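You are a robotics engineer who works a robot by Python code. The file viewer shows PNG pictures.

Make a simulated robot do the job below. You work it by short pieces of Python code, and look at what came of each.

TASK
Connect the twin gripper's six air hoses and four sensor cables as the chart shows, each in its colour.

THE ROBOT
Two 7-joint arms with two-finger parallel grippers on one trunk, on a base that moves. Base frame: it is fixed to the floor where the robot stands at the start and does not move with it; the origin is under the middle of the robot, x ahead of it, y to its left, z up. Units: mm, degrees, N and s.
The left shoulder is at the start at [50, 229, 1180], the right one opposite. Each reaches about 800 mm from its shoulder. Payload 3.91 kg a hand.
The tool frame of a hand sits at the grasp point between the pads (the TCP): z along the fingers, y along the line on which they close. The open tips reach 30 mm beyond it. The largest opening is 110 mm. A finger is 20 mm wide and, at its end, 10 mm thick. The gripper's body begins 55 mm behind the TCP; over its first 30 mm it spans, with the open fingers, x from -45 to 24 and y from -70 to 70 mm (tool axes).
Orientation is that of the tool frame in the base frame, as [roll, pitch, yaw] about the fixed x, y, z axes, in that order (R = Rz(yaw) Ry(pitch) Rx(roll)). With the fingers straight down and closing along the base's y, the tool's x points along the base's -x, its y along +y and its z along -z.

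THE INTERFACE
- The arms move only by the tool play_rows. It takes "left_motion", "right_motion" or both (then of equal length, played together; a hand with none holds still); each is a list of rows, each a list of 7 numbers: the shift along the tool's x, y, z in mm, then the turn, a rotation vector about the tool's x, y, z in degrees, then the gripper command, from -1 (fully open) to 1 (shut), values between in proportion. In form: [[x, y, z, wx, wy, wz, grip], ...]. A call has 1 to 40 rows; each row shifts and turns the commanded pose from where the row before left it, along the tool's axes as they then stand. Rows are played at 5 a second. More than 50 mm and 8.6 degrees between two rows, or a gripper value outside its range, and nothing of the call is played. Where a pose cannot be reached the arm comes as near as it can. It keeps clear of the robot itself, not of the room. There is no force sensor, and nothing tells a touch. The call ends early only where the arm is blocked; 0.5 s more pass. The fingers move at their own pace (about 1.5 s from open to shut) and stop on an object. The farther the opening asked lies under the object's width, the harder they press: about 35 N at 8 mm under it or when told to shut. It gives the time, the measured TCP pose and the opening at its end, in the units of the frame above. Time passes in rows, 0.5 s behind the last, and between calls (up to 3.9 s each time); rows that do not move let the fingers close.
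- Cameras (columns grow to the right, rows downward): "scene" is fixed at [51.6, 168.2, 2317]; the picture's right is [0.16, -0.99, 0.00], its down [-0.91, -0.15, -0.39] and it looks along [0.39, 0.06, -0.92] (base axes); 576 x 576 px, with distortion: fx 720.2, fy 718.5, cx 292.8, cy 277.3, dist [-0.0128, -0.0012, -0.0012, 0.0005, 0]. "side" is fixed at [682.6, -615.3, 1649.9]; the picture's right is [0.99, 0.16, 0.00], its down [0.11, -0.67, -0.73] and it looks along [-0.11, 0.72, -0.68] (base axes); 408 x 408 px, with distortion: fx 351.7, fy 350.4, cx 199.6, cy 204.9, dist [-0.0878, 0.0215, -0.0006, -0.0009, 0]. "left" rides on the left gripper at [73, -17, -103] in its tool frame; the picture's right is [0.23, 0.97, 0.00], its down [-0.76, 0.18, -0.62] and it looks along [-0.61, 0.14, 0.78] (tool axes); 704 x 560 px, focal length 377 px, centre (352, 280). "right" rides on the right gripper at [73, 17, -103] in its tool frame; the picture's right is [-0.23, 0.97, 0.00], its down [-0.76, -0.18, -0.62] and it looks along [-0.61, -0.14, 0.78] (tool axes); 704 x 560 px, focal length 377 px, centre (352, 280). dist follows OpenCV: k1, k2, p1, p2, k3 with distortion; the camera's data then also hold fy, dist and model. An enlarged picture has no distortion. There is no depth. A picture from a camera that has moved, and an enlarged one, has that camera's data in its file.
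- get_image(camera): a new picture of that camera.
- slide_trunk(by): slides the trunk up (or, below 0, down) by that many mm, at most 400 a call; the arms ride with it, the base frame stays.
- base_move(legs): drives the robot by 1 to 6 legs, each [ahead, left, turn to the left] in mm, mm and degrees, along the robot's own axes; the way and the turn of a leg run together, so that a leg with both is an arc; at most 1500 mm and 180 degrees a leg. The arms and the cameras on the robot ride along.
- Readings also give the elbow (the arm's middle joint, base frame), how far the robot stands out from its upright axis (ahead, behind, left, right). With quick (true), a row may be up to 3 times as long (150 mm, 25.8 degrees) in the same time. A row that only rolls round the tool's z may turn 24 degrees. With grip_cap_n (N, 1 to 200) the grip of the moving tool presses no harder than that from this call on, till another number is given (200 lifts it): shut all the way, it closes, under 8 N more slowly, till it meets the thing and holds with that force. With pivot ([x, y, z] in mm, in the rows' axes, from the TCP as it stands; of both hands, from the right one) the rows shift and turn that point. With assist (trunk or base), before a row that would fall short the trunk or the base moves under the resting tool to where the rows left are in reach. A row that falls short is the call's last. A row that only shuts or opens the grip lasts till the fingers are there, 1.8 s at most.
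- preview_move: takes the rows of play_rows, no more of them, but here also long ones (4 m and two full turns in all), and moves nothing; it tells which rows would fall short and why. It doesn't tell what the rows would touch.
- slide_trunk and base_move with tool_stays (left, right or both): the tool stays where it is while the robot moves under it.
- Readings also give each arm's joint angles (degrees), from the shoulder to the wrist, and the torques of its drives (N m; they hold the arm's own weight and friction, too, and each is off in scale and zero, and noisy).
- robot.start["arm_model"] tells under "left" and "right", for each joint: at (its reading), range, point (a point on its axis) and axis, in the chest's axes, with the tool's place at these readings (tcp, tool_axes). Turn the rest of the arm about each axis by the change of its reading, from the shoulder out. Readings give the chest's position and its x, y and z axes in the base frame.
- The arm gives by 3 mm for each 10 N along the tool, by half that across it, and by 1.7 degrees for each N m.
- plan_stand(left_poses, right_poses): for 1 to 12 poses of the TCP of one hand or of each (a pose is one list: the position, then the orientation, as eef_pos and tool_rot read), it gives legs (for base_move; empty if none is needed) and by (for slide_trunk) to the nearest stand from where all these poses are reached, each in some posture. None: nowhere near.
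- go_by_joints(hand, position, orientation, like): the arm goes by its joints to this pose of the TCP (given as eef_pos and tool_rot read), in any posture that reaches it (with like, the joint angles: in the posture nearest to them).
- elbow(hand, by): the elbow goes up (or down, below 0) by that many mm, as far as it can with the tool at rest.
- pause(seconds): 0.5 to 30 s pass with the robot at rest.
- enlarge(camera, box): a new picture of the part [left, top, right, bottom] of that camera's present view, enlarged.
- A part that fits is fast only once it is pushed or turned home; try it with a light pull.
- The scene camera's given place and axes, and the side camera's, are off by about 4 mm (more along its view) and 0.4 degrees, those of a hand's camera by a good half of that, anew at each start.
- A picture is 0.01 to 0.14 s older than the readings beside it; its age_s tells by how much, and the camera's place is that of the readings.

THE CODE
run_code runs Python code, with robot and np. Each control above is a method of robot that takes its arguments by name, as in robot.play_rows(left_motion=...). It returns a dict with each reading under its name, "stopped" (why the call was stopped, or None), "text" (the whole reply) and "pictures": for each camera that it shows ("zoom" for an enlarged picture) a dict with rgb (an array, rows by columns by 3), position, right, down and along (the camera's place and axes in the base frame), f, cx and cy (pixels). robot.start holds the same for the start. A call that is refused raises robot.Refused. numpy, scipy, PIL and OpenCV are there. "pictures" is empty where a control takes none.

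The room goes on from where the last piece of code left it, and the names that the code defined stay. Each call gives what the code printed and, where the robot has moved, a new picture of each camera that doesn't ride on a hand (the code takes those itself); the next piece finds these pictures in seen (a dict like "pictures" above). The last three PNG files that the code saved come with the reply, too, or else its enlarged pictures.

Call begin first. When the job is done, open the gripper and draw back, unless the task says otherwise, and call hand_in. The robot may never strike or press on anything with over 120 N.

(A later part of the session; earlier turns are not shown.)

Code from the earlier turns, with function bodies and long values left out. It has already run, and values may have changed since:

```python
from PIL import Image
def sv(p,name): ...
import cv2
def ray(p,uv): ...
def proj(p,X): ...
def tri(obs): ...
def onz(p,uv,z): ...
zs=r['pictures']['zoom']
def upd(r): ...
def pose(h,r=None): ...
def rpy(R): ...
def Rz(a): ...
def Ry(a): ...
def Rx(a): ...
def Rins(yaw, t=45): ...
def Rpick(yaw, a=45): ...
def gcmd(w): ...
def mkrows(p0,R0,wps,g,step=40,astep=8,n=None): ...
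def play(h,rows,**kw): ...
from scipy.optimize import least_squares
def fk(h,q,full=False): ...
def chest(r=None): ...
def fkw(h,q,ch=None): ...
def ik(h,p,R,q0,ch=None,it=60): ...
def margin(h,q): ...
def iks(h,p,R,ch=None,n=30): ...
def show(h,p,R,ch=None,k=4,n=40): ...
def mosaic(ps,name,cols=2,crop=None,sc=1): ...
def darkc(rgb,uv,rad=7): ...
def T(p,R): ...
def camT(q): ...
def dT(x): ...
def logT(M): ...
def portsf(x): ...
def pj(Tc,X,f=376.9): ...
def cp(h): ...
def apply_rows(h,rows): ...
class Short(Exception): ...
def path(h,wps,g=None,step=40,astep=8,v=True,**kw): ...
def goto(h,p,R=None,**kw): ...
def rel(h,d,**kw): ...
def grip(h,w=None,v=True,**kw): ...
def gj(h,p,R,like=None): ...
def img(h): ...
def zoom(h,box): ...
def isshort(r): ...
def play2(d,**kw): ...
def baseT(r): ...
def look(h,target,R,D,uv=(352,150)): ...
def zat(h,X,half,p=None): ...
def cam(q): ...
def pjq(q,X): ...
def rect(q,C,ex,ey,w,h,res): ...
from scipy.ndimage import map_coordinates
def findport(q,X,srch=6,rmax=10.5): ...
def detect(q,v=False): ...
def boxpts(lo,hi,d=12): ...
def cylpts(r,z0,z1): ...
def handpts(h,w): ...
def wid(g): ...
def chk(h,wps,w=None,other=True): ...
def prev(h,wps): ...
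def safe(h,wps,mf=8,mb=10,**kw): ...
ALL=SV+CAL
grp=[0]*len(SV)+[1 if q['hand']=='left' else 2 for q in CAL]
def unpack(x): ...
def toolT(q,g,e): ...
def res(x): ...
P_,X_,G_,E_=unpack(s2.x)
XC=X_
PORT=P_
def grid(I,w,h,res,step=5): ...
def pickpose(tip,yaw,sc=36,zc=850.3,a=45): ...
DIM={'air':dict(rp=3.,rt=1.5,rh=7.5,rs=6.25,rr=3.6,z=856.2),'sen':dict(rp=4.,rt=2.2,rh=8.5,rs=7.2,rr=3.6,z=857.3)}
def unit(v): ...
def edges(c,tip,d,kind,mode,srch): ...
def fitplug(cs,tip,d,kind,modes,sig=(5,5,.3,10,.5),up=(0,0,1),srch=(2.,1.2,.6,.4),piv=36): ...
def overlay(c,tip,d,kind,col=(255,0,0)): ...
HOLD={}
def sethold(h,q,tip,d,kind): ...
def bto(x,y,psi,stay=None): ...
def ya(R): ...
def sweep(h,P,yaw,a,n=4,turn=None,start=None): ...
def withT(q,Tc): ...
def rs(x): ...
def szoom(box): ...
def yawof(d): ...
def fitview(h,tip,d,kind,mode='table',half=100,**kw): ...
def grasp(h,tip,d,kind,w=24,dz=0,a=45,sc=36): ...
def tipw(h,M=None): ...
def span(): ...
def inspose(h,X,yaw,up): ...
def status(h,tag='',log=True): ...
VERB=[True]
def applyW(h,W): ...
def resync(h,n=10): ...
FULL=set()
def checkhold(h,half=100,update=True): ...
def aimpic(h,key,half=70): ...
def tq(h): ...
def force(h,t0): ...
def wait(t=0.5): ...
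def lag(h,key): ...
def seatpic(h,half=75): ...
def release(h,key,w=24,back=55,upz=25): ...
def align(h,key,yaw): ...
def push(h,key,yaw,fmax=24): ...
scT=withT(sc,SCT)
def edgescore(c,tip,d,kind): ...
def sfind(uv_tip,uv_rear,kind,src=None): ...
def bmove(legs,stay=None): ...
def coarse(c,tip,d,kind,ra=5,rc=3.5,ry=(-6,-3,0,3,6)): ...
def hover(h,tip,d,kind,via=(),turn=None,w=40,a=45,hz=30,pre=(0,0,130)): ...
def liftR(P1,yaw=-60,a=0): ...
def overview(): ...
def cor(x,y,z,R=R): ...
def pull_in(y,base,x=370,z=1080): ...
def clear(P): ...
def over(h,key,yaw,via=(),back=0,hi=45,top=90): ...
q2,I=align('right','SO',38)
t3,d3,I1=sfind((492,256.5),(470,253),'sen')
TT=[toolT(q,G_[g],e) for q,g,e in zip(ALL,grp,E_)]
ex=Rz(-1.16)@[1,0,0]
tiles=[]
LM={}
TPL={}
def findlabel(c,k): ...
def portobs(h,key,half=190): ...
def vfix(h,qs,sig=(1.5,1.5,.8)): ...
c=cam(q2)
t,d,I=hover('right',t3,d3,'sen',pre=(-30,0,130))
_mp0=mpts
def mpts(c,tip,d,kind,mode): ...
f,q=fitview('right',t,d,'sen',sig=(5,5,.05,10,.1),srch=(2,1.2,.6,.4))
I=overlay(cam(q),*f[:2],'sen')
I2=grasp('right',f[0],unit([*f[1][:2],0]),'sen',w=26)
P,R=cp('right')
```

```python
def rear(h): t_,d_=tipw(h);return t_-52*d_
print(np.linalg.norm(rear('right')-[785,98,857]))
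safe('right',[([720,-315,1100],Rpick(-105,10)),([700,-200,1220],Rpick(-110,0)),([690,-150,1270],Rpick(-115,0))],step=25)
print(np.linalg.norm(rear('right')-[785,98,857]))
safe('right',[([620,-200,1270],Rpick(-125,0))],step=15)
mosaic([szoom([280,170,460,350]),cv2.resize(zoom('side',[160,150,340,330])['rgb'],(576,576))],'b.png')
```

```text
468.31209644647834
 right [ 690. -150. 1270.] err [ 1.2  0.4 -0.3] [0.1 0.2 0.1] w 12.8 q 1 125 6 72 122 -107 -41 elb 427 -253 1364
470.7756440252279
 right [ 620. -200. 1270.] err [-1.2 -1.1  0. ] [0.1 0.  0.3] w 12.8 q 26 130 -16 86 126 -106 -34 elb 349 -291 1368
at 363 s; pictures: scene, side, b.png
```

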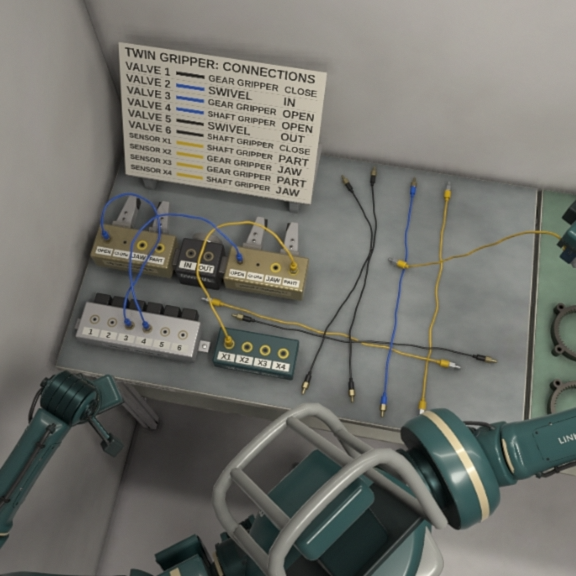

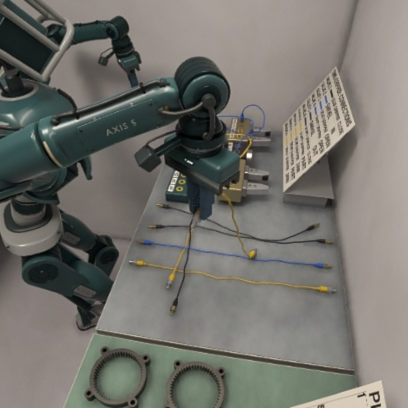

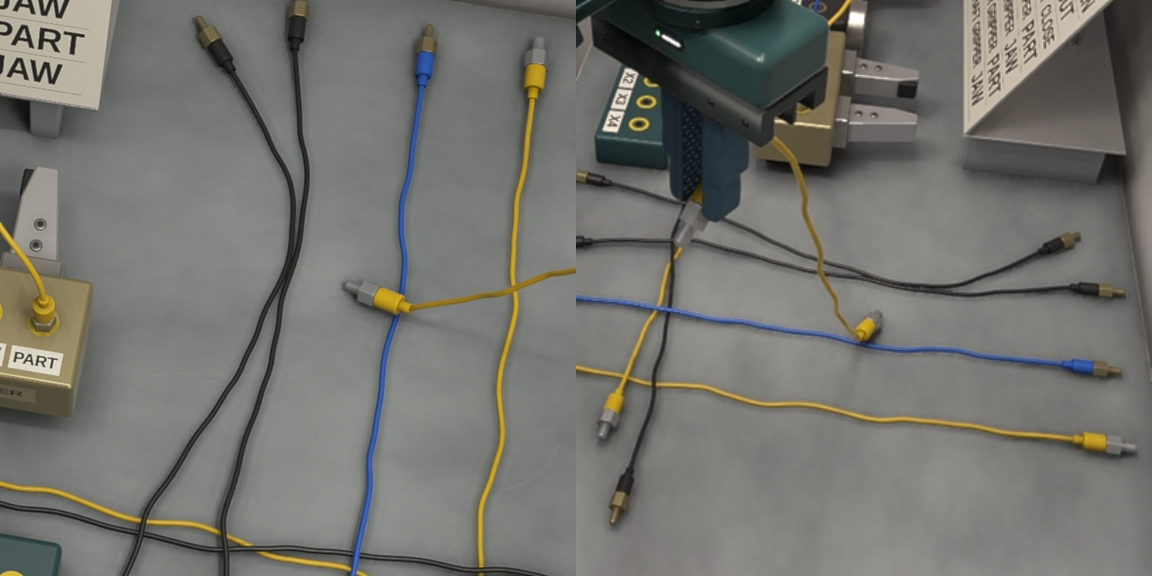

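```python
safe('right',[([560,-330,1285],Rpick(-125,0)),([470,-400,1275],Rpick(-135,0)),([420,-410,1250],Rpick(-140,0))],step=15)
q=szoom([370,230,530,390]);sv(q,'b.png')
```

```text
NOT MOVED right ((370.5, 'table'), (329.9, 'back'), 688) right hand would fall short: row 6 (row 6: joint 2, 6 at its end (1 is at the shoulder); short by 44.0 mm and 3.0 degrees; another posture of the arm reaches the last pose; with assist the robot looks for a place from which the rows are in reach)
Traceback (most recent call last):
  File "code65", line 2, in <module>
    safe('right',[([560,-330,1285],Rpick(-125,0)),([470,-400,1275],Rpick(-135,0)),([420,-410,1250],Rpick(-140,0))],step=15)
    ~~~~^^^^^^^^^^^^^^^^^^^^^^^^^^^^^^^^^^^^^^^^^^^^^^^^^^^^^^^^^^^^^^^^^^^^^^^^^^^^^^^^^^^^^^^^^^^^^^^^^^^^^^^^^^^^^^^^^^^
  File "code20", line 46, in safe
    print('NOT MOVED',h,c,t[:400]);raise Short('check')
                                   ^^^^^^^^^^^^^^^^^^^^
Short: check
at 364 s; pictures: scene, side
```

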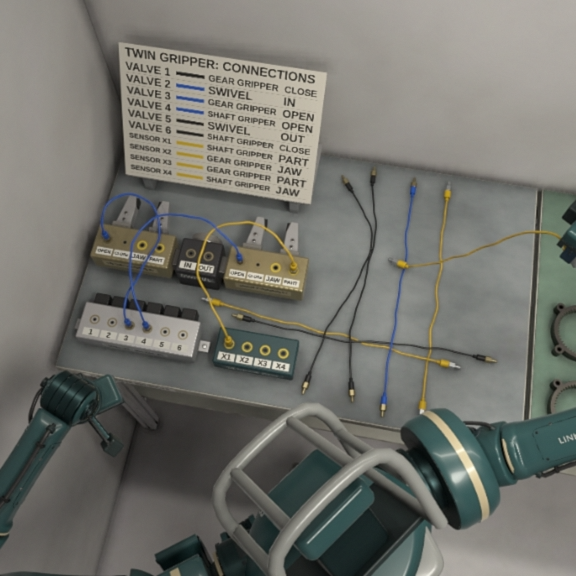

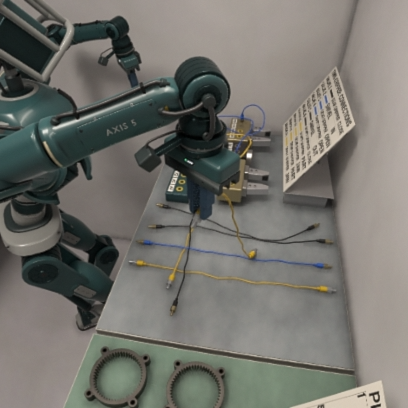

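```python
bto(70,-130,12,'right')
safe('right',[([560,-330,1280],Rpick(-125,0)),([470,-400,1270],Rpick(-135,0)),([420,-410,1245],Rpick(-140,-10))],step=15)
q=szoom([370,230,530,390]);sv(q,'b.png')
```

```text
base [82.9, -72.4, 17.9] z 1181.9 out [524.0, 295.0, 554.0, 459.0] [('cut short', 'leg 1')]
 left [ 388.3  292.7 1130. ] err [-1.7 -2.   0.4] [ 0.2  0.1 -0.2] w 22.6 q 112 62 -89 119 101 -98 57 elb 126 458 1245
 right [ 620. -200. 1270.] err [-0.4  0.3  1. ] [ 0.1  0.1 -0.2] w 12.8 q -29 147 39 75 138 -97 -15 elb 385 -381 1411
 right [ 420. -410. 1245.] err [-1.8  1.6  0.3] [-0.1  0.2 -0.2] w 12.8 q 53 127 -18 117 132 -103 -9 elb 151 -555 1306
at 374 s; pictures: scene, side, b.png
```

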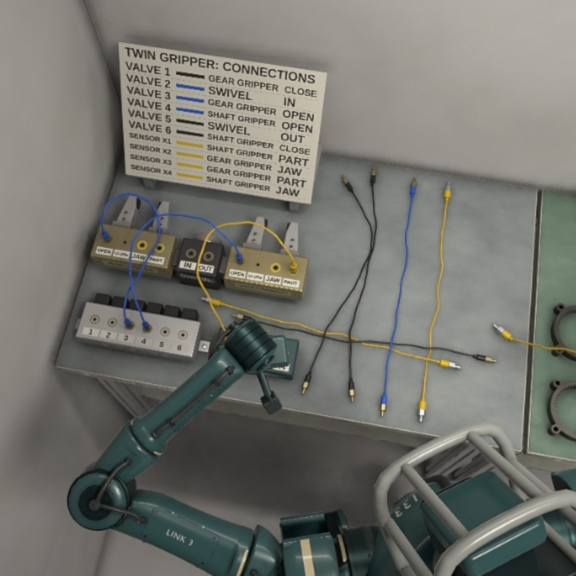

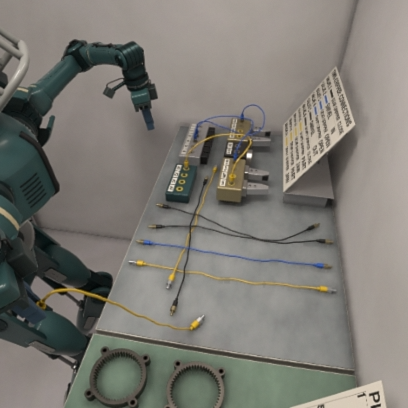

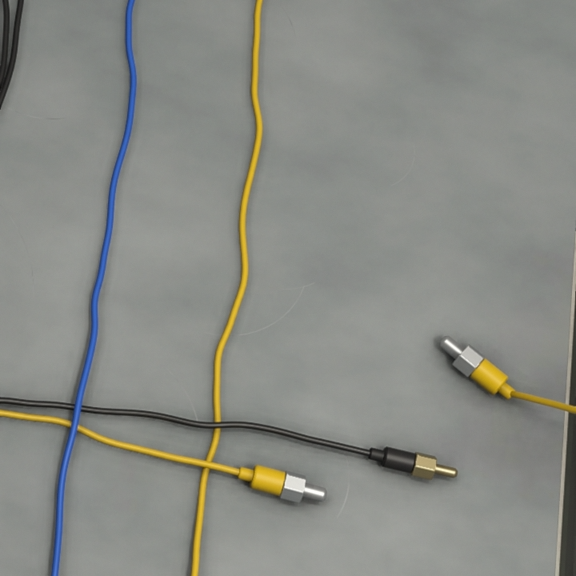

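```python
safe('right',[([400,-500,1150],Rpick(-140,-10)),([400,-570,1020],Rpick(-140,0))],step=20)
bto(50,-330,0,'right')
q=szoom([440,280,560,400]);sv(q,'b.png')
t3,d3,I1=sfind((492,323.5),(512.5,339.5),'sen');sv({'rgb':I1},'a.png')
```

```text
right [ 400. -570. 1020.] err [-2.   1.3  0.4] [0.2 0.1 0.2] w 12.8 q 71 133 -79 116 100 -82 -38 elb 99 -561 1247
base [44.1, -331.6, -0.1] z 1185.4 out [435.0, 295.0, 554.0, 560.0] []
 left [ 452.5  -76.2 1130. ] err [-1.7 -0.4 -0.2] [ 0.3 -0.1 -0.1] w 22.6 q 112 62 -89 119 100 -97 58 elb 250 162 1244
 right [ 400. -570. 1020.] err [-3.   1.7  2.1] [-0.  -0.  -0.5] w 12.8 q 70 62 -62 129 89 -104 25 elb 254 -822 1141
plug [ 617.1 -168.8  857.3] 67.0 score 19 res 0.14
at 383 s; pictures: scene, side, b.png, a.png
```

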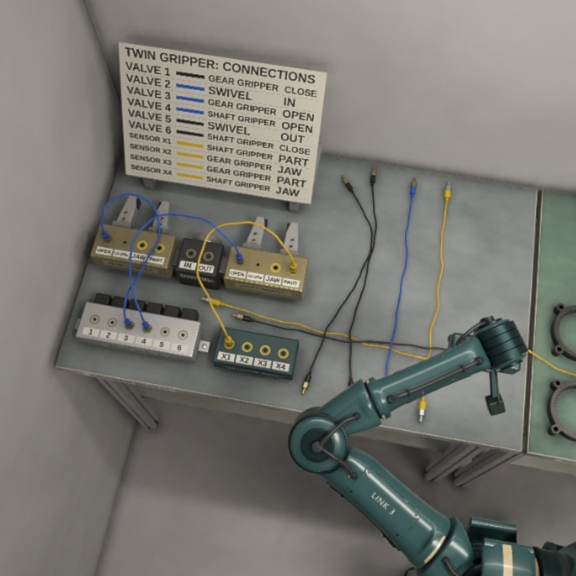

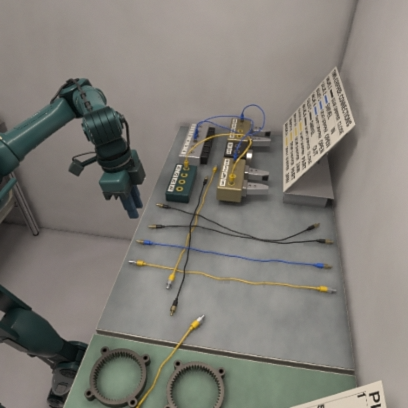

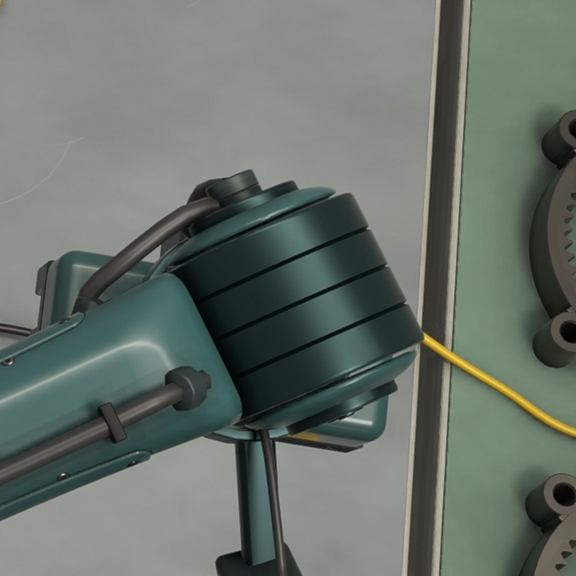

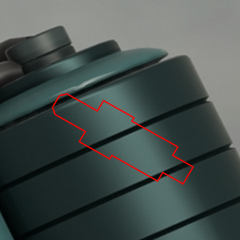

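```python
a_=onz(scT,(492.8,324.4),857.3);b_=onz(scT,(511.7,339.2),857.3);d3=unit(a_-b_);print(a_,yawof(d3))
t,d,I=hover('left',a_,d3,'sen',pre=(0,20,140),turn=-1,w=50,hz=35)
sv({'rgb':I},'a.png')
```

```text
[ 625.63 -171.35  857.3 ] 56.86707144779847
 left [ 598.2 -193.3 1018.6] err [-1.7 -1.5 -0.7] [ 0.2 -0.1 -0.3] w 50.5 q 107 11 -120 86 74 -94 -50 elb 395 -60 1266
 left [ 598.2 -213.3  948.6] err [-3.4 -1.6  0. ] [ 0.1 -0.1  0. ] w 50.5 q 99 6 -122 81 70 -92 -46 elb 407 -87 1222
 left [ 598.2 -213.3  913.6] err [-1.7 -2.4  0.6] [ 0.2 -0.2 -0. ] w 50.5 q 95 4 -124 78 69 -89 -44 elb 409 -98 1200
resync left 4 [-1.86 -1.28 -0.09  0.13 -0.1  -0.12]
hover fit [ 625.  -170.   857.3] 59.8 moved [-0.6  1.4  0. ] res 0.123 free z -1.29
at 390 s; pictures: scene, side, a.png
```

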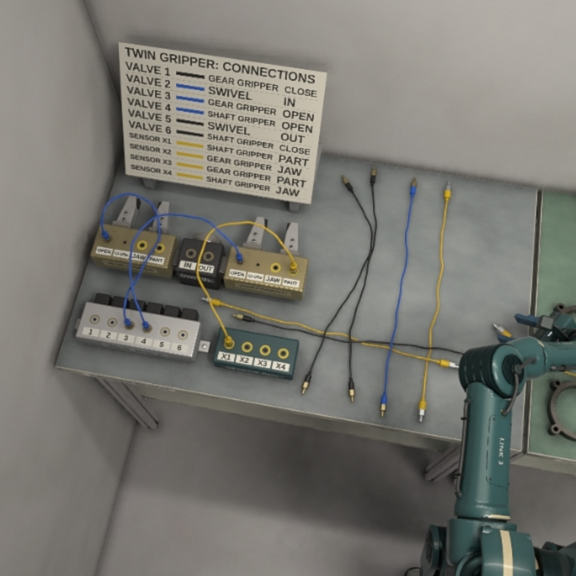

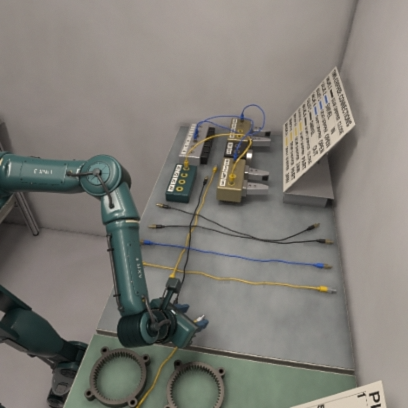

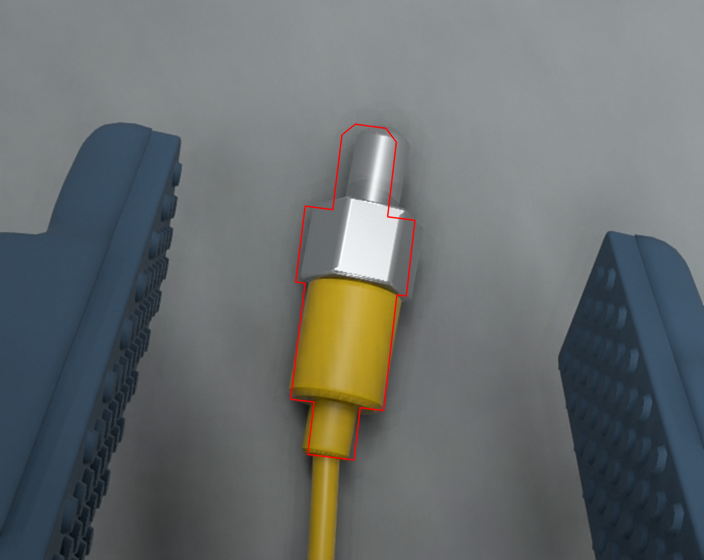

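```python
_mp1=mpts
def mpts(c,tip,d,kind,mode):
    o=_mp1(c,tip,d,kind,mode)
    if kind=='sen' and mode!='hand': o=[(m[0],m[1],'col') for m in o if (tip-m[0])@d>20]
    return o
f,q=fitview('left',t,unit(Rz(-3)@d),'sen',sig=(5,5,.05,10,.1),srch=(2,1.2,.6,.4));I=overlay(cam(q),*f[:2],'sen')
print(fitplug([cam(q)],f[0],f[1],'sen',['table'],sig=(5,5,5,10,.1))[2])
sv({'rgb':I},'a.png')
```

```text
fit [ 626.9 -171.4  857.3] yaw 56.2 x [-0.11 -1.97  0.01 -0.63 -0.02] res 0.043 37
[-0.14  0.05  0.69 -0.05 -0.01]
at 390 s; pictures: a.png
```

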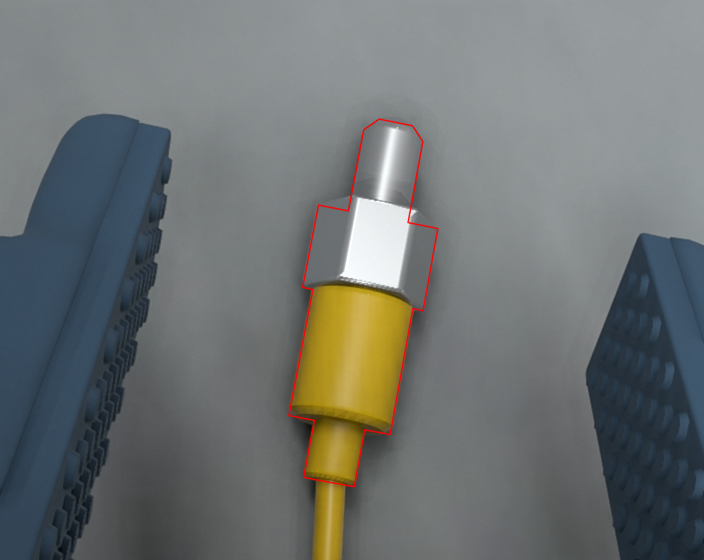

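```python
I2=grasp('left',f[0],unit([*f[1][:2],0]),'sen',w=28);sv({'rgb':cv2.resize(I2,None,fx=.5,fy=.5)},'a.png')
P,R=cp('left');P0=P+[-3,-5,40]
safe('left',[(P0,R),(np.array([560,-230,1060.]),Rpick(60,15))],mf=0,step=25);print(span())
safe('right',[([440,-560,1100],Rpick(-140,-10))],step=25);print(span())
safe('right',[([560,-520,1170],Rpick(-130,-35))],step=25);print(span())
safe('left',sweep('left',[520,-200,1180],190,-35,turn=1),step=25);print(span())
```

```text
left [ 599.  -213.1  894.6] err [-0.1  0.3  0. ] [ 0.1 -0.1  0.1] w 28.5 q 93 4 -125 76 67 -87 -44 elb 413 -99 1188
fit [ 626.9 -172.2  857.3] yaw 55.7 x [-0.64 -0.09  0.01 -0.51 -0.03] res 0.058 37
 free fit [-0.35  0.18  1.58  0.14 -0.01]
 left [ 598.7 -213.6  878.6] err [-0.1 -0.4 -1.9] [ 0.1 -0.2  0.1] w 28.5 q 91 3 -126 75 66 -86 -44 elb 410 -101 1178
fit [ 626.8 -171.4  857.3] yaw 55.9 x [ 0.56  0.39  0.    0.25 -0.02] res 0.051 37
 free fit [-0.18  0.07  0.62 -0.01 -0.01]
left width 12.7
fit [ 628.  -171.3  857.2] yaw 55.5 x [ 0.7  -0.65 -0.02 -0.46 -0.09] res 0.086 25
 free fit [-0.1   0.13  0.02 -0.73 -4.77]
hold left [21.23  0.38 51.47] [0.71 0.   0.71]
 left [ 560. -230. 1060.] err [-0.4  1.5 -0.7] [-0.3  0.2 -0.1] w 12.7 q 107 20 -103 86 94 -92 -56 elb 385 -13 1268
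351
 right [ 440. -560. 1100.] err [-4.  -0.1  0.8] [-0.3  0.3 -0.6] w 12.8 q 78 58 -54 122 94 -106 23 elb 277 -813 1161
328
 right [ 560. -520. 1170.] err [-2.3 -2.6  1.4] [-0.1 -0.1 -0.3] w 12.8 q 79 48 -48 102 88 -90 1 elb 313 -779 1155
293
 left [ 520. -200. 1180.] err [ 0.1 -0.6  0.7] [-0.2 -0.   0.1] w 12.7 q 127 36 -103 114 86 -84 86 elb 314 64 1340
309
at 402 s; pictures: scene, side, a.png
```

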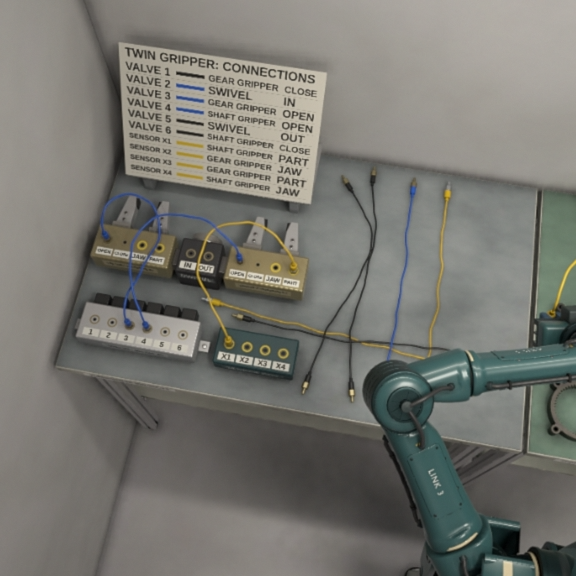

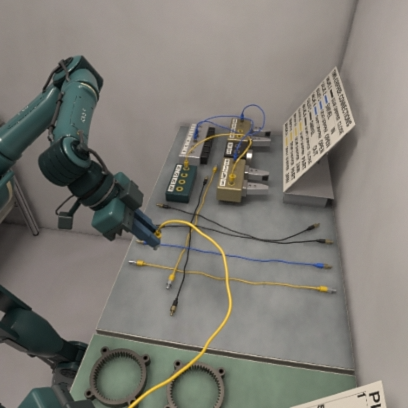

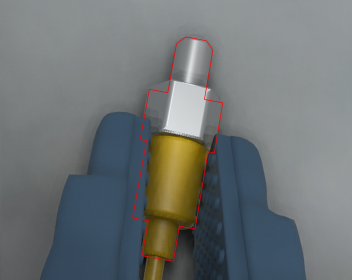

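```python
ob=[]
for k,X in PORT.items():
    Y,c_=findport(zs,X,srch=12)
    if c_<0.3: ob.append((X,pjq(zs,Y)[0]))
zsT=camT(zs)
def rs(x):
    Tc=zsT@dT(x);return np.r_[np.concatenate([pjq(withT(zs,Tc),X)[0]-u for X,u in ob])/.4,x/[3,3,5,.3,.3,.3]]
o=least_squares(rs,np.zeros(6),loss='soft_l1');SDT=zsT@dT(o.x);print(len(ob),o.x,np.median(np.abs(o.fun[:-6]))*.4)
def two():
    return szoom([75,170,315,410]),withT(zoom('side',[170,85,290,205]),SDT)
def cmask(q,col):
    hsv=cv2.cvtColor(q['rgb'],cv2.COLOR_RGB2HSV).astype(int);H_,S_,V_=hsv[...,0],hsv[...,1],hsv[...,2]
    return ((abs(H_-112)<12)&(S_>110)&(V_>50)) if col=='b' else ((abs(H_-24)<8)&(S_>165)&(V_>80))
def trace(a,b,col,start,end,n=42,L=500):
    "elastic curve between two plugs fitted to the colour masks"
    from scipy.ndimage import distance_transform_edt as edt
    Ds=[edt(~cmask(q,col)) for q in(a,b)];return Ds
A,B=two()
G=np.stack(np.meshgrid(np.arange(460,790,3.),np.arange(230,740,3.),np.arange(935,1130,3.),indexing='ij'),-1).reshape(-1,3)
ua=np.round(pjq(A,G)-.5).astype(int);ub=np.round(pjq(B,G)-.5).astype(int)
ok=(ua>=0).all(1)&(ua<576).all(1)&(ub>=0).all(1)&(ub<408).all(1)
def topmap(A,B,name='a.png'):
    ua=np.round(pjq(A,G)-.5).astype(int);ub=np.round(pjq(B,G)-.5).astype(int)
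    ok=(ua>=0).all(1)&(ua<576).all(1)&(ub>=0).all(1)&(ub<408).all(1)
    I=np.full((2*340,2*520,3),255,np.uint8);px=lambda x,y:(int(2*(745-y)),int(2*(790-x)))
    for k,X in PORT.items(): cv2.circle(I,px(*X[:2]),12,(0,0,0),1);cv2.putText(I,k,(px(*X[:2])[0]-12,px(*X[:2])[1]+28),0,.45,(0,0,0))
    for col in'by':
        m=cmask(A,col)[ua[ok,1],ua[ok,0]]&cmask(B,col)[ub[ok,1],ub[ok,0]];Pp=G[ok][m];last=[]
        for X in Pp: cv2.circle(I,px(*X[:2]),2,(0,0,255) if col=='b' else (220,170,0),-1)
        for X in Pp:
            if all(np.linalg.norm(X-l)>40 for l in last): last.append(X);cv2.putText(I,str(int(X[2])),px(X[0],X[1]-4),0,.45,(200,0,0))
    Image.fromarray(I).save(name)
topmap(A,B)
```

```text
20 [-0.99  0.59  0.82  0.09  0.16  0.09] 0.020868997891383856
at 403 s; pictures: a.png
```

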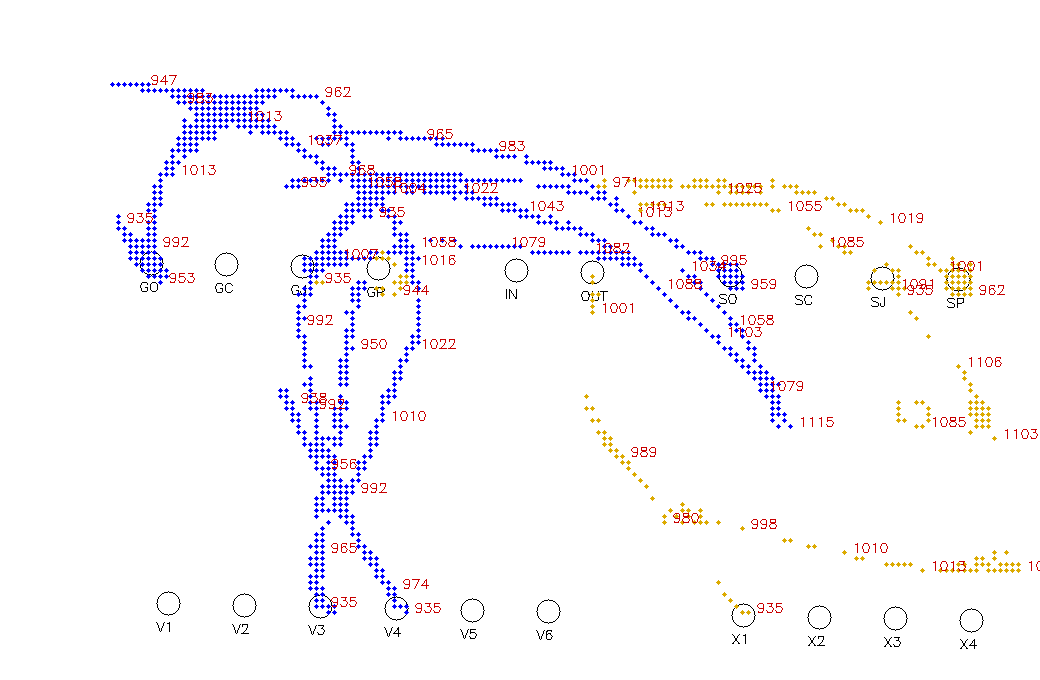

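```python
bto(80,100,30)
safe('right',[([640,230,1150],Rins(55,40))],step=25)
P,R=inspose('left',PORT['GP'],38,30);b=-45*np.array([np.cos(np.radians(38)),np.sin(np.radians(38)),0])
safe('left',[(P+b+[0,0,130],R)],step=25);safe('left',[(P+b+[0,0,60],R)],step=20);safe('left',[(P+b,R)],step=15);resync('left');print(span())
p=img('left');mosaic([p,zat('left',PORT['GP']+[0,0,10],130,cam(p))],'a.png',sc=.8)
```

```text
base [77.3, 96.2, 29.7] z 1183.4 out [543.0, 295.0, 459.0, 527.0] []
 left [ 422.4  443.1 1180. ] err [-1.  0.  1.] [-0.3 -0.  -0.2] w 12.7 q 127 36 -103 114 86 -84 86 elb 108 568 1340
 right [ 617.7  186.4 1170. ] err [-2.9 -1.3  0.2] [-0.2 -0.2 -0.5] w 12.8 q 80 49 -50 102 89 -89 1 elb 534 -163 1158
 right [ 640.  230. 1150.] err [-2.3 -2.9 -0.1] [-0.  -0.1 -0.7] w 12.8 q 80 43 -55 105 68 -84 30 elb 543 -132 1153
 left [ 603.9  514.6 1141.9] err [-0.3  0.8  0.3] [-0.  -0.1  0.1] w 12.6 q 112 18 -108 74 71 -66 71 elb 211 526 1292
 left [ 603.9  514.6 1071.9] err [-0.2  0.6 -1.3] [-0.  -0.1  0.1] w 12.6 q 106 18 -112 77 64 -61 78 elb 220 532 1260
 left [ 603.9  514.6 1011.9] err [-0.2 -0.1  0.7] [-0.  -0.1  0.1] w 12.6 q 100 18 -114 76 58 -58 83 elb 226 533 1230
resync left 4 [-0.32  0.26  0.28 -0.09 -0.05  0.06]
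314
at 413 s; pictures: scene, side, a.png
```

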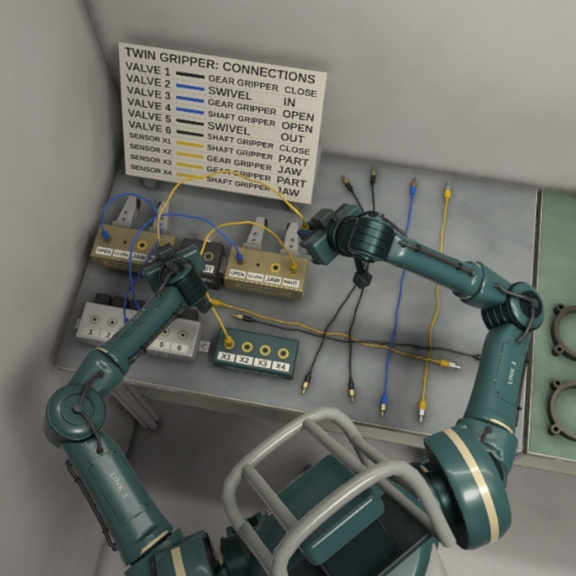

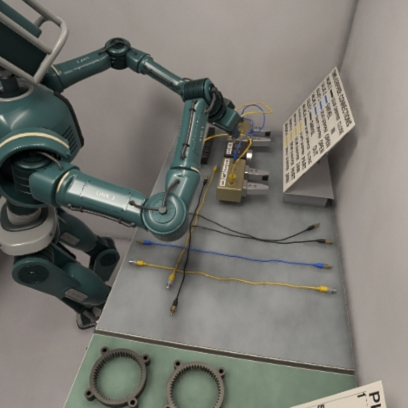

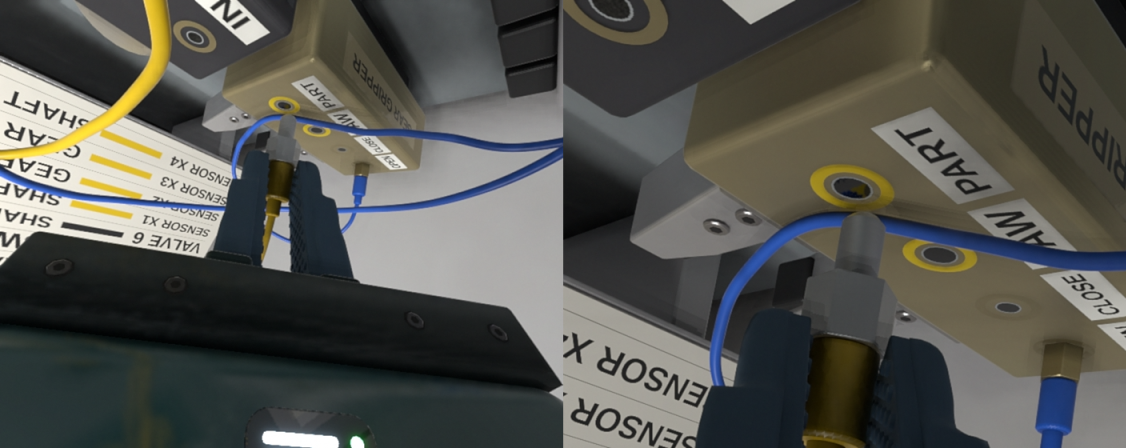

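```python
h='left';key='GP';yw=38;X=PORT[key]
VERB[0]=False
def tipto(h,X,yw,up,**kw): return goto(h,*inspose(h,X,yw,up),**kw)
tipto(h,X+[-8,-22,0],yw,22,step=10);wait();qa=portobs(h,key);vfix(h,[qa])
tipto(h,X+[-4,-18,0],yw,2.5,step=6);i1=zat(h,X+[0,0,8],110,cam(img(h)))
tipto(h,X+[0,26,0],yw,2.5,step=6);wait(2);i2=zat(h,X+[0,15,8],110,cam(img(h)))
tipto(h,X+[-4,-18,0],yw,2.5,step=6);i3=zat(h,X+[0,0,8],110,cam(img(h)))
mosaic([i1,i2,i3],'a.png',cols=3,sc=.65)
```

```text
vfix ['GC LGC GJ LGP'] [-0.13 -0.31 -0.46] sd [0.32 0.52 0.3 ] cost 0.7
at 422 s; pictures: scene, side, a.png
```

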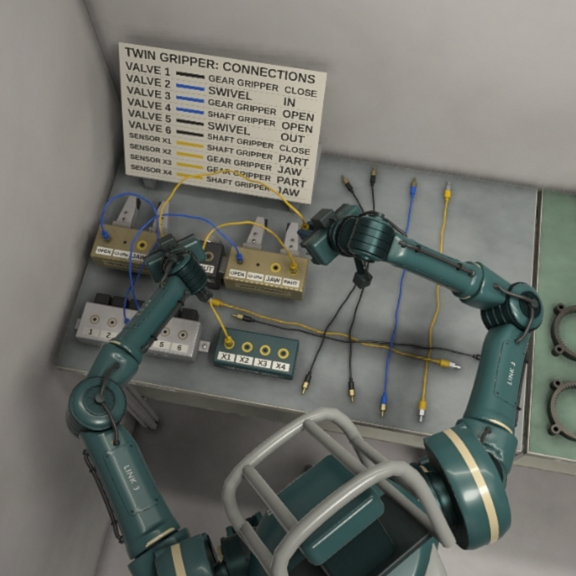

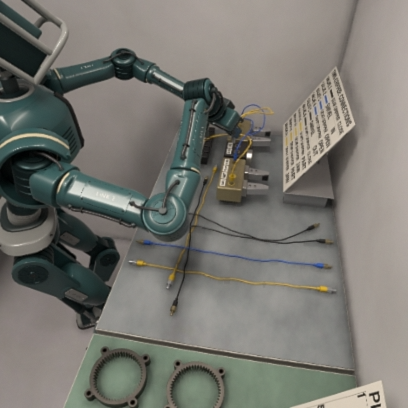

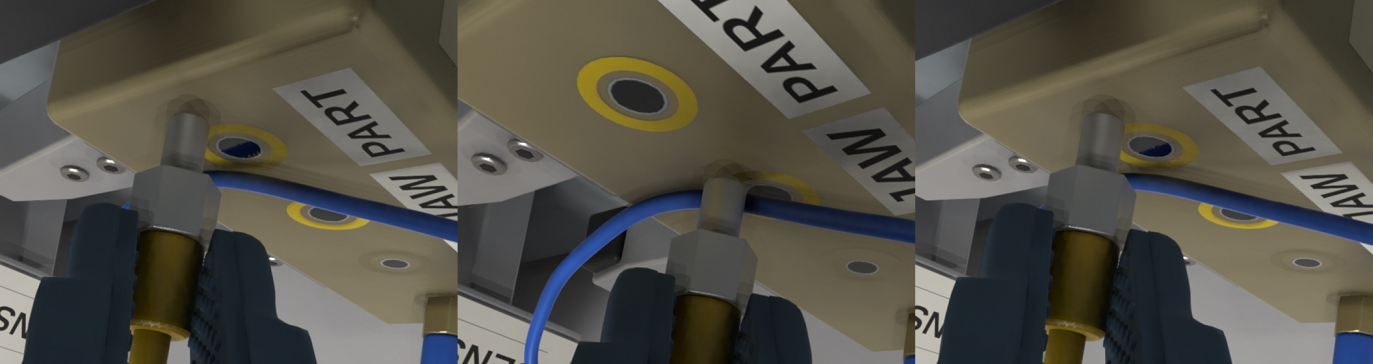

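```python
def tp(h,X,yw): return inspose(h,np.array(X,float),yw,0)
VERB[0]=True
safe(h,[tp(h,[645,535,950],yw),tp(h,[592,535,950],yw),tp(h,[592,540,905],yw)],mf=3,mb=5,step=12)
i1=img(h)
safe(h,[tp(h,[592,583,905],yw)],mf=3,mb=3,step=8);i2=img(h)
safe(h,[tp(h,[594,583,948],yw)],mf=3,mb=3,step=8);i3=img(h)
mosaic([i1,i2,i3],'a.png',cols=3,crop=(130,60,600,360))
```

```text
left [575.4 526.8 956.5] err [ 0.2  0.5 -0.2] [-0.  0. -0.] w 12.6 q 95 22 -116 82 49 -56 90 elb 216 552 1205
 left [575.4 569.8 956.5] err [0.7 0.7 0.1] [-0.1 -0.   0.1] w 12.6 q 94 25 -115 78 50 -52 84 elb 200 565 1200
 left [577.4 569.8 999.5] err [-0.1 -1.1  1.4] [-0.1 -0.   0.1] w 12.6 q 99 26 -114 79 56 -54 80 elb 196 566 1222
at 428 s; pictures: scene, side, a.png
```

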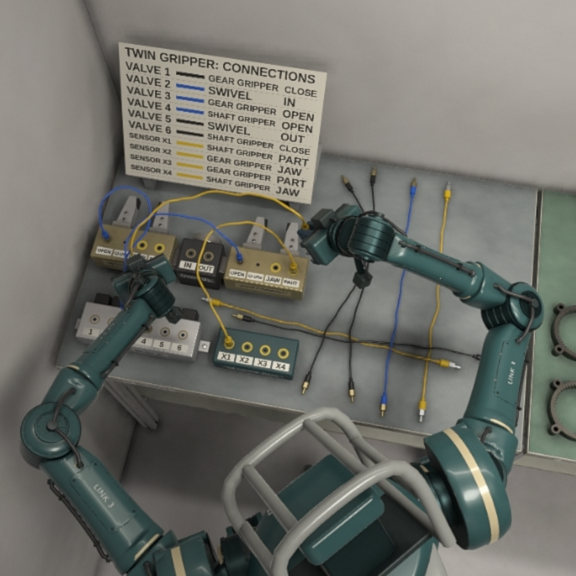

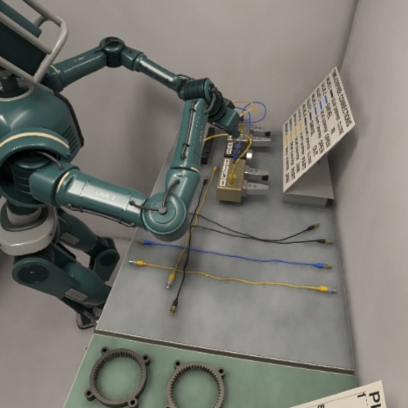

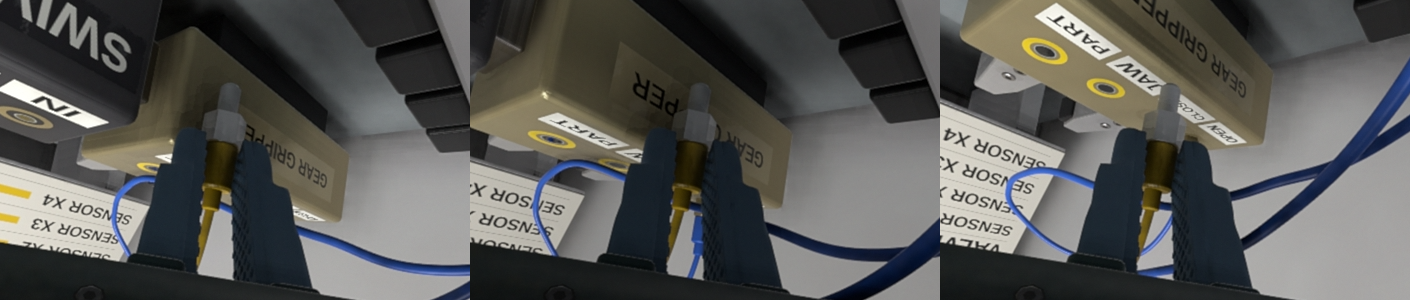

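```python
safe(h,[tp(h,[645,572,950],yw),tp(h,X+[0,0,18],yw)],mf=3,mb=3,step=8)
def align(h,key,yaw,hs=(28,12)):
    VERB[0]=False
    checkhold(h,update=HOLD[h]['kind']=='air');qs=[]
    for up in hs:
        goto(h,*inspose(h,PORT[key],yaw,up),step=8);wait();qs.append(portobs(h,key))
    x=vfix(h,qs,sig=(2,2,1.2))
    goto(h,*inspose(h,PORT[key],yaw,6),step=4);wait(1);q3=portobs(h,key)
    vfix(h,[q3],sig=(.5,.5,1.))
    VERB[0]=True
    return q3,aimpic(h,key)
HOLD['left']['tip']=np.array([20.4,0.1,50.65]);HOLD['left']['d']=unit([1,0,1])
q2,I=align(h,key,yw,(18,11))
mosaic([q2,I],'a.png',sc=.8)
```

```text
left [639.3 542.3 999.9] err [2.1 0.6 0.3] [-0.2  0.1  0. ] w 12.6 q 96 13 -112 61 61 -53 74 elb 249 515 1210
hold check free [ 2.63 -0.38 -4.17 -0.01 -0.48] 0.017 tied [ 1.2   0.07 -0.01  0.1  -0.04] 0.074
vfix ['GC GJ LGP', 'GC GJ LGP'] [ 0.93  0.17 -0.38] sd [0.32 0.44 0.3 ] cost 4.3
vfix ['GC LGP'] [-0.27  0.11 -0.14] sd [0.25 0.38 0.22] cost 0.5
at 434 s; pictures: scene, side, a.png
```

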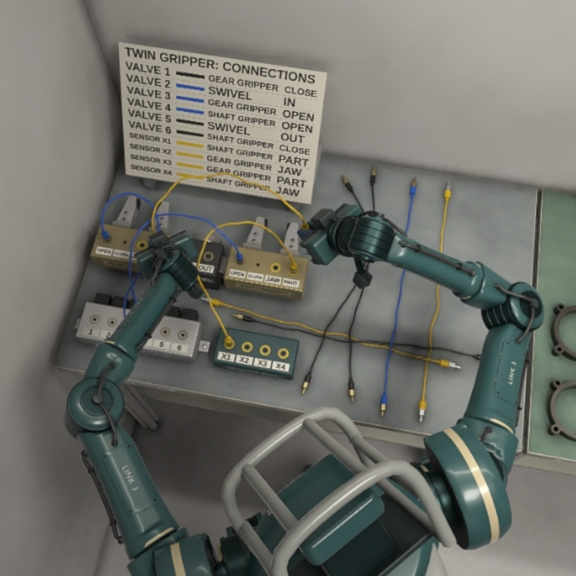

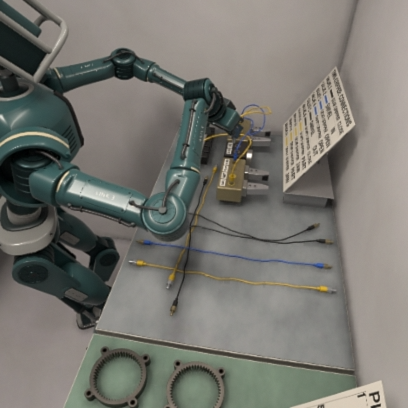

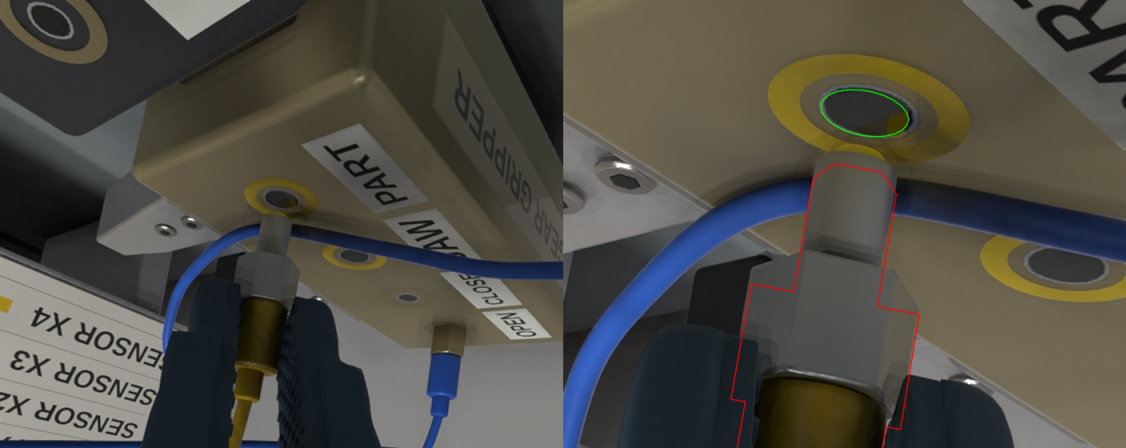

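```python
HOLD['left']['tip']=np.array([21.25,0.1,51.5])
safe(h,[tp(h,X+[-2,-20,6],yw),tp(h,X+[-25,-25,30],yw)],mf=3,mb=3,step=10);wait(1)
v1=cam(zat(h,X+[0,0,8],130,cam(img(h))))
safe(h,[tp(h,X+[-50,-30,110],yw),tp(h,X+[-70,-60,150],10)],step=20)
v2=szoom([110,200,206,296]);v3=withT(zoom('side',[205,100,273,168]),SDT)
from scipy.ndimage import distance_transform_edt as edt
def sd_(q): m=cmask(q,'b');return (edt(~m)-edt(m)).astype(np.float32)
Ds=[sd_(q) for q in(v1,v2,v3)]
for dx in(-30,-15,-8,0,8,15,30):
    g=np.stack(np.meshgrid([X[0]+dx],np.arange(535,590,.5),np.arange(931,965,.5),indexing='ij'),-1).reshape(-1,3);c_=0
    for q,D_ in zip((v1,v2,v3),Ds):
        u=pjq(q,g)-.5;sc_=q['f']/np.linalg.norm(X-q['position']);c_=c_+np.clip(map_coordinates(D_,u.T[::-1],order=1,mode='nearest')/sc_+2,0,5)**2
    print(np.round(g[c_.argmin()]-X,1),round(c_.min(),1))
mosaic([v1,v2],'a.png',sc=.7)
```

```text
left [ 614.2  517.3 1011.9] err [-1.4 -1.   1.3] [-0.3  0.  -0.1] w 12.6 q 98 17 -111 73 57 -59 81 elb 232 532 1225
 left [ 564.9  491.7 1131.9] err [-0.7 -0.2  1. ] [-0.   0.2 -0.2] w 12.6 q 110 33 -102 91 76 -54 45 elb 151 580 1266
[-30.    9.5  16. ] 50.0
[-15.   29.5   3. ] 50.0
[-8.  30.   0.5] 50.0
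[  0.  -17.5  22.5] 50.0
[  8.  -15.5  24. ] 50.0
[ 15.  -18.5   3. ] 50.0
[30.   8.5  3. ] 0.5
at 439 s; pictures: scene, side, a.png
```

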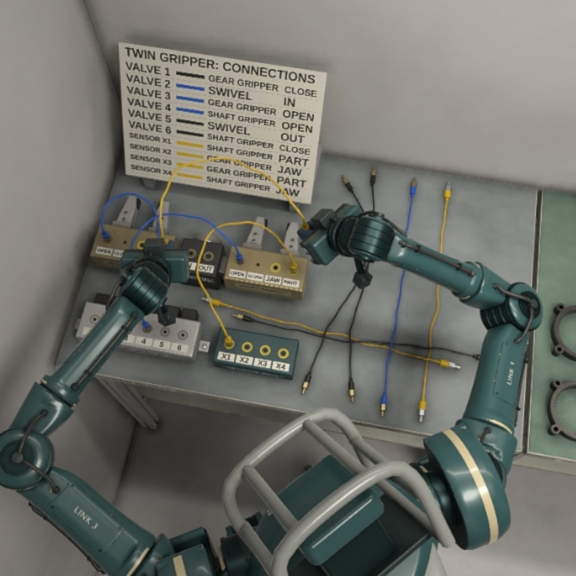

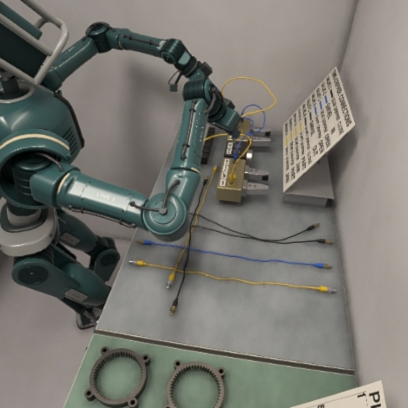

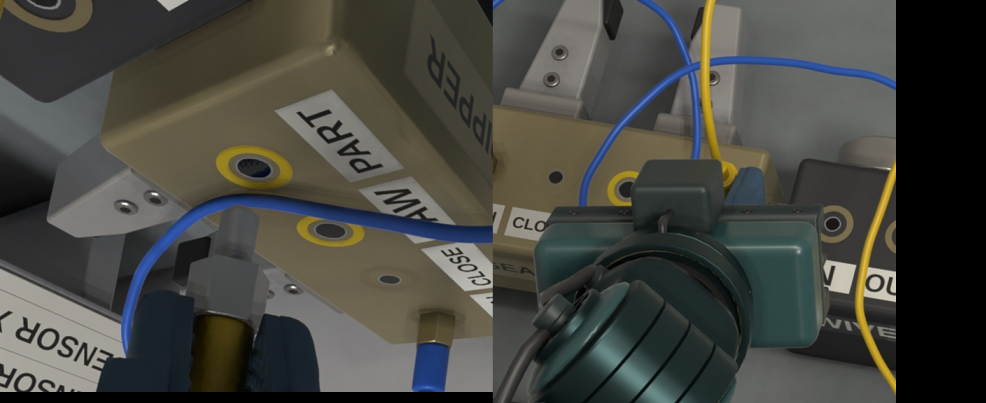

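```python
safe(h,[tp(h,[440,440,1090],10)],step=20);print(span())
v2=szoom([110,200,206,296]);v3=withT(zoom('side',[205,100,273,168]),SDT)
def hosepos(views,X,dxs=(-30,-15,-8,0,8,15,30)):
    Ds=[sd_(q) for q in views]
    for dx in dxs:
        g=np.stack(np.meshgrid([X[0]+dx],np.arange(X[1]-25,X[1]+35,.5),np.arange(931,965,.5),indexing='ij'),-1).reshape(-1,3);c_=0
        for q,D_ in zip(views,Ds):
            u=pjq(q,g)-.5;sc_=q['f']/np.linalg.norm(X-q['position']);c_=c_+np.clip(map_coordinates(D_,u.T[::-1],order=1,mode='nearest')/sc_+2,0,5)**2
        print(np.round(g[c_.argmin()]-X,1),round(c_.min(),1))
hosepos((v1,v2),X)
mosaic([v2,v3],'a.png',sc=.8)
```

```text
left [ 419.   436.2 1141.4] err [-1.2  0.4  2.5] [-0.1  0.1 -0.1] w 12.4 q 118 51 -101 127 72 -64 64 elb 56 610 1277
287
[-30.   15.5  14. ] 0.1
[-15.   12.5   9.5] 0.1
[-8.  11.5  7.5] 0.2
[ 0. 10.  5.] 0.2
[8.  8.5 3.5] 0.5
[15.   7.5  2.5] 0.5
[30.   8.5  3. ] 0.1
at 441 s; pictures: scene, side, a.png
```

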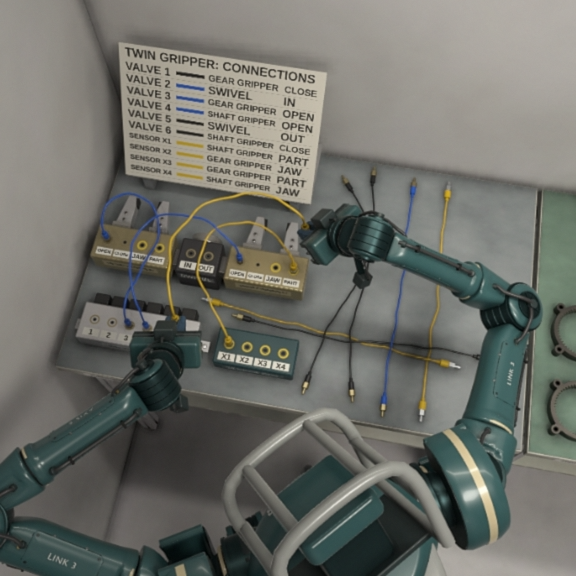

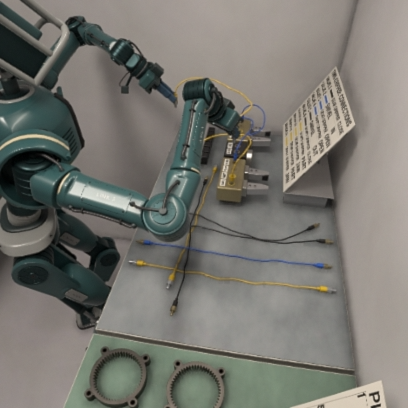

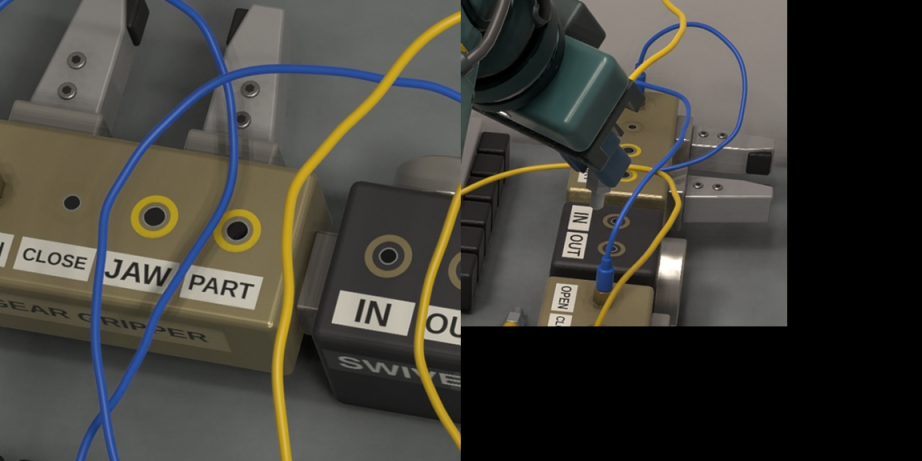

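```python
b=-45*np.array([np.cos(np.radians(38)),np.sin(np.radians(38)),0])
safe(h,[tp(h,X+b+[0,0,160],yw)],step=25);safe(h,[tp(h,X+b+[0,0,30],yw),tp(h,X+[-3,-6,22],yw)],step=15,mf=3,mb=3)
VERB[0]=False
wait();vfix(h,[portobs(h,key)])
path(h,[tp(h,X+[0,-3,2],yw),tp(h,X+[4,10,2],yw),tp(h,X+[0,0,2],yw)],step=3)
q2,I=align(h,key,yw,(18,11))
hosepos((cam(q2),),X,())
mosaic([q2,I],'a.png',sc=.7)
```

```text
left [ 603.7  514.6 1141.9] err [-0.4 -1.7 -0.7] [ 0.  -0.1 -0.4] w 12.7 q 111 19 -105 74 69 -68 69 elb 214 529 1278
 left [ 636.2  536.3 1003.9] err [-0.2 -0.5  0.6] [-0.1 -0.2 -0.5] w 12.7 q 97 14 -111 63 61 -55 74 elb 242 517 1208
vfix ['GC GJ LGP'] [ 1.14 -0.26  0.8 ] sd [0.42 0.58 0.37] cost 4.4
hold check free [ 0.55 -0.05 -1.22 -0.52  0.89] 0.025 tied [ 0.12 -0.14  0.   -0.17  0.03] 0.036
vfix ['GC GJ GP LGP', 'GC LGP'] [-0.94 -0.48  0.76] sd [0.27 0.41 0.25] cost 2.7
vfix ['GC LGP'] [-0.23  0.14 -0.29] sd [0.25 0.37 0.22] cost 0.2
at 454 s; pictures: scene, side, a.png
```

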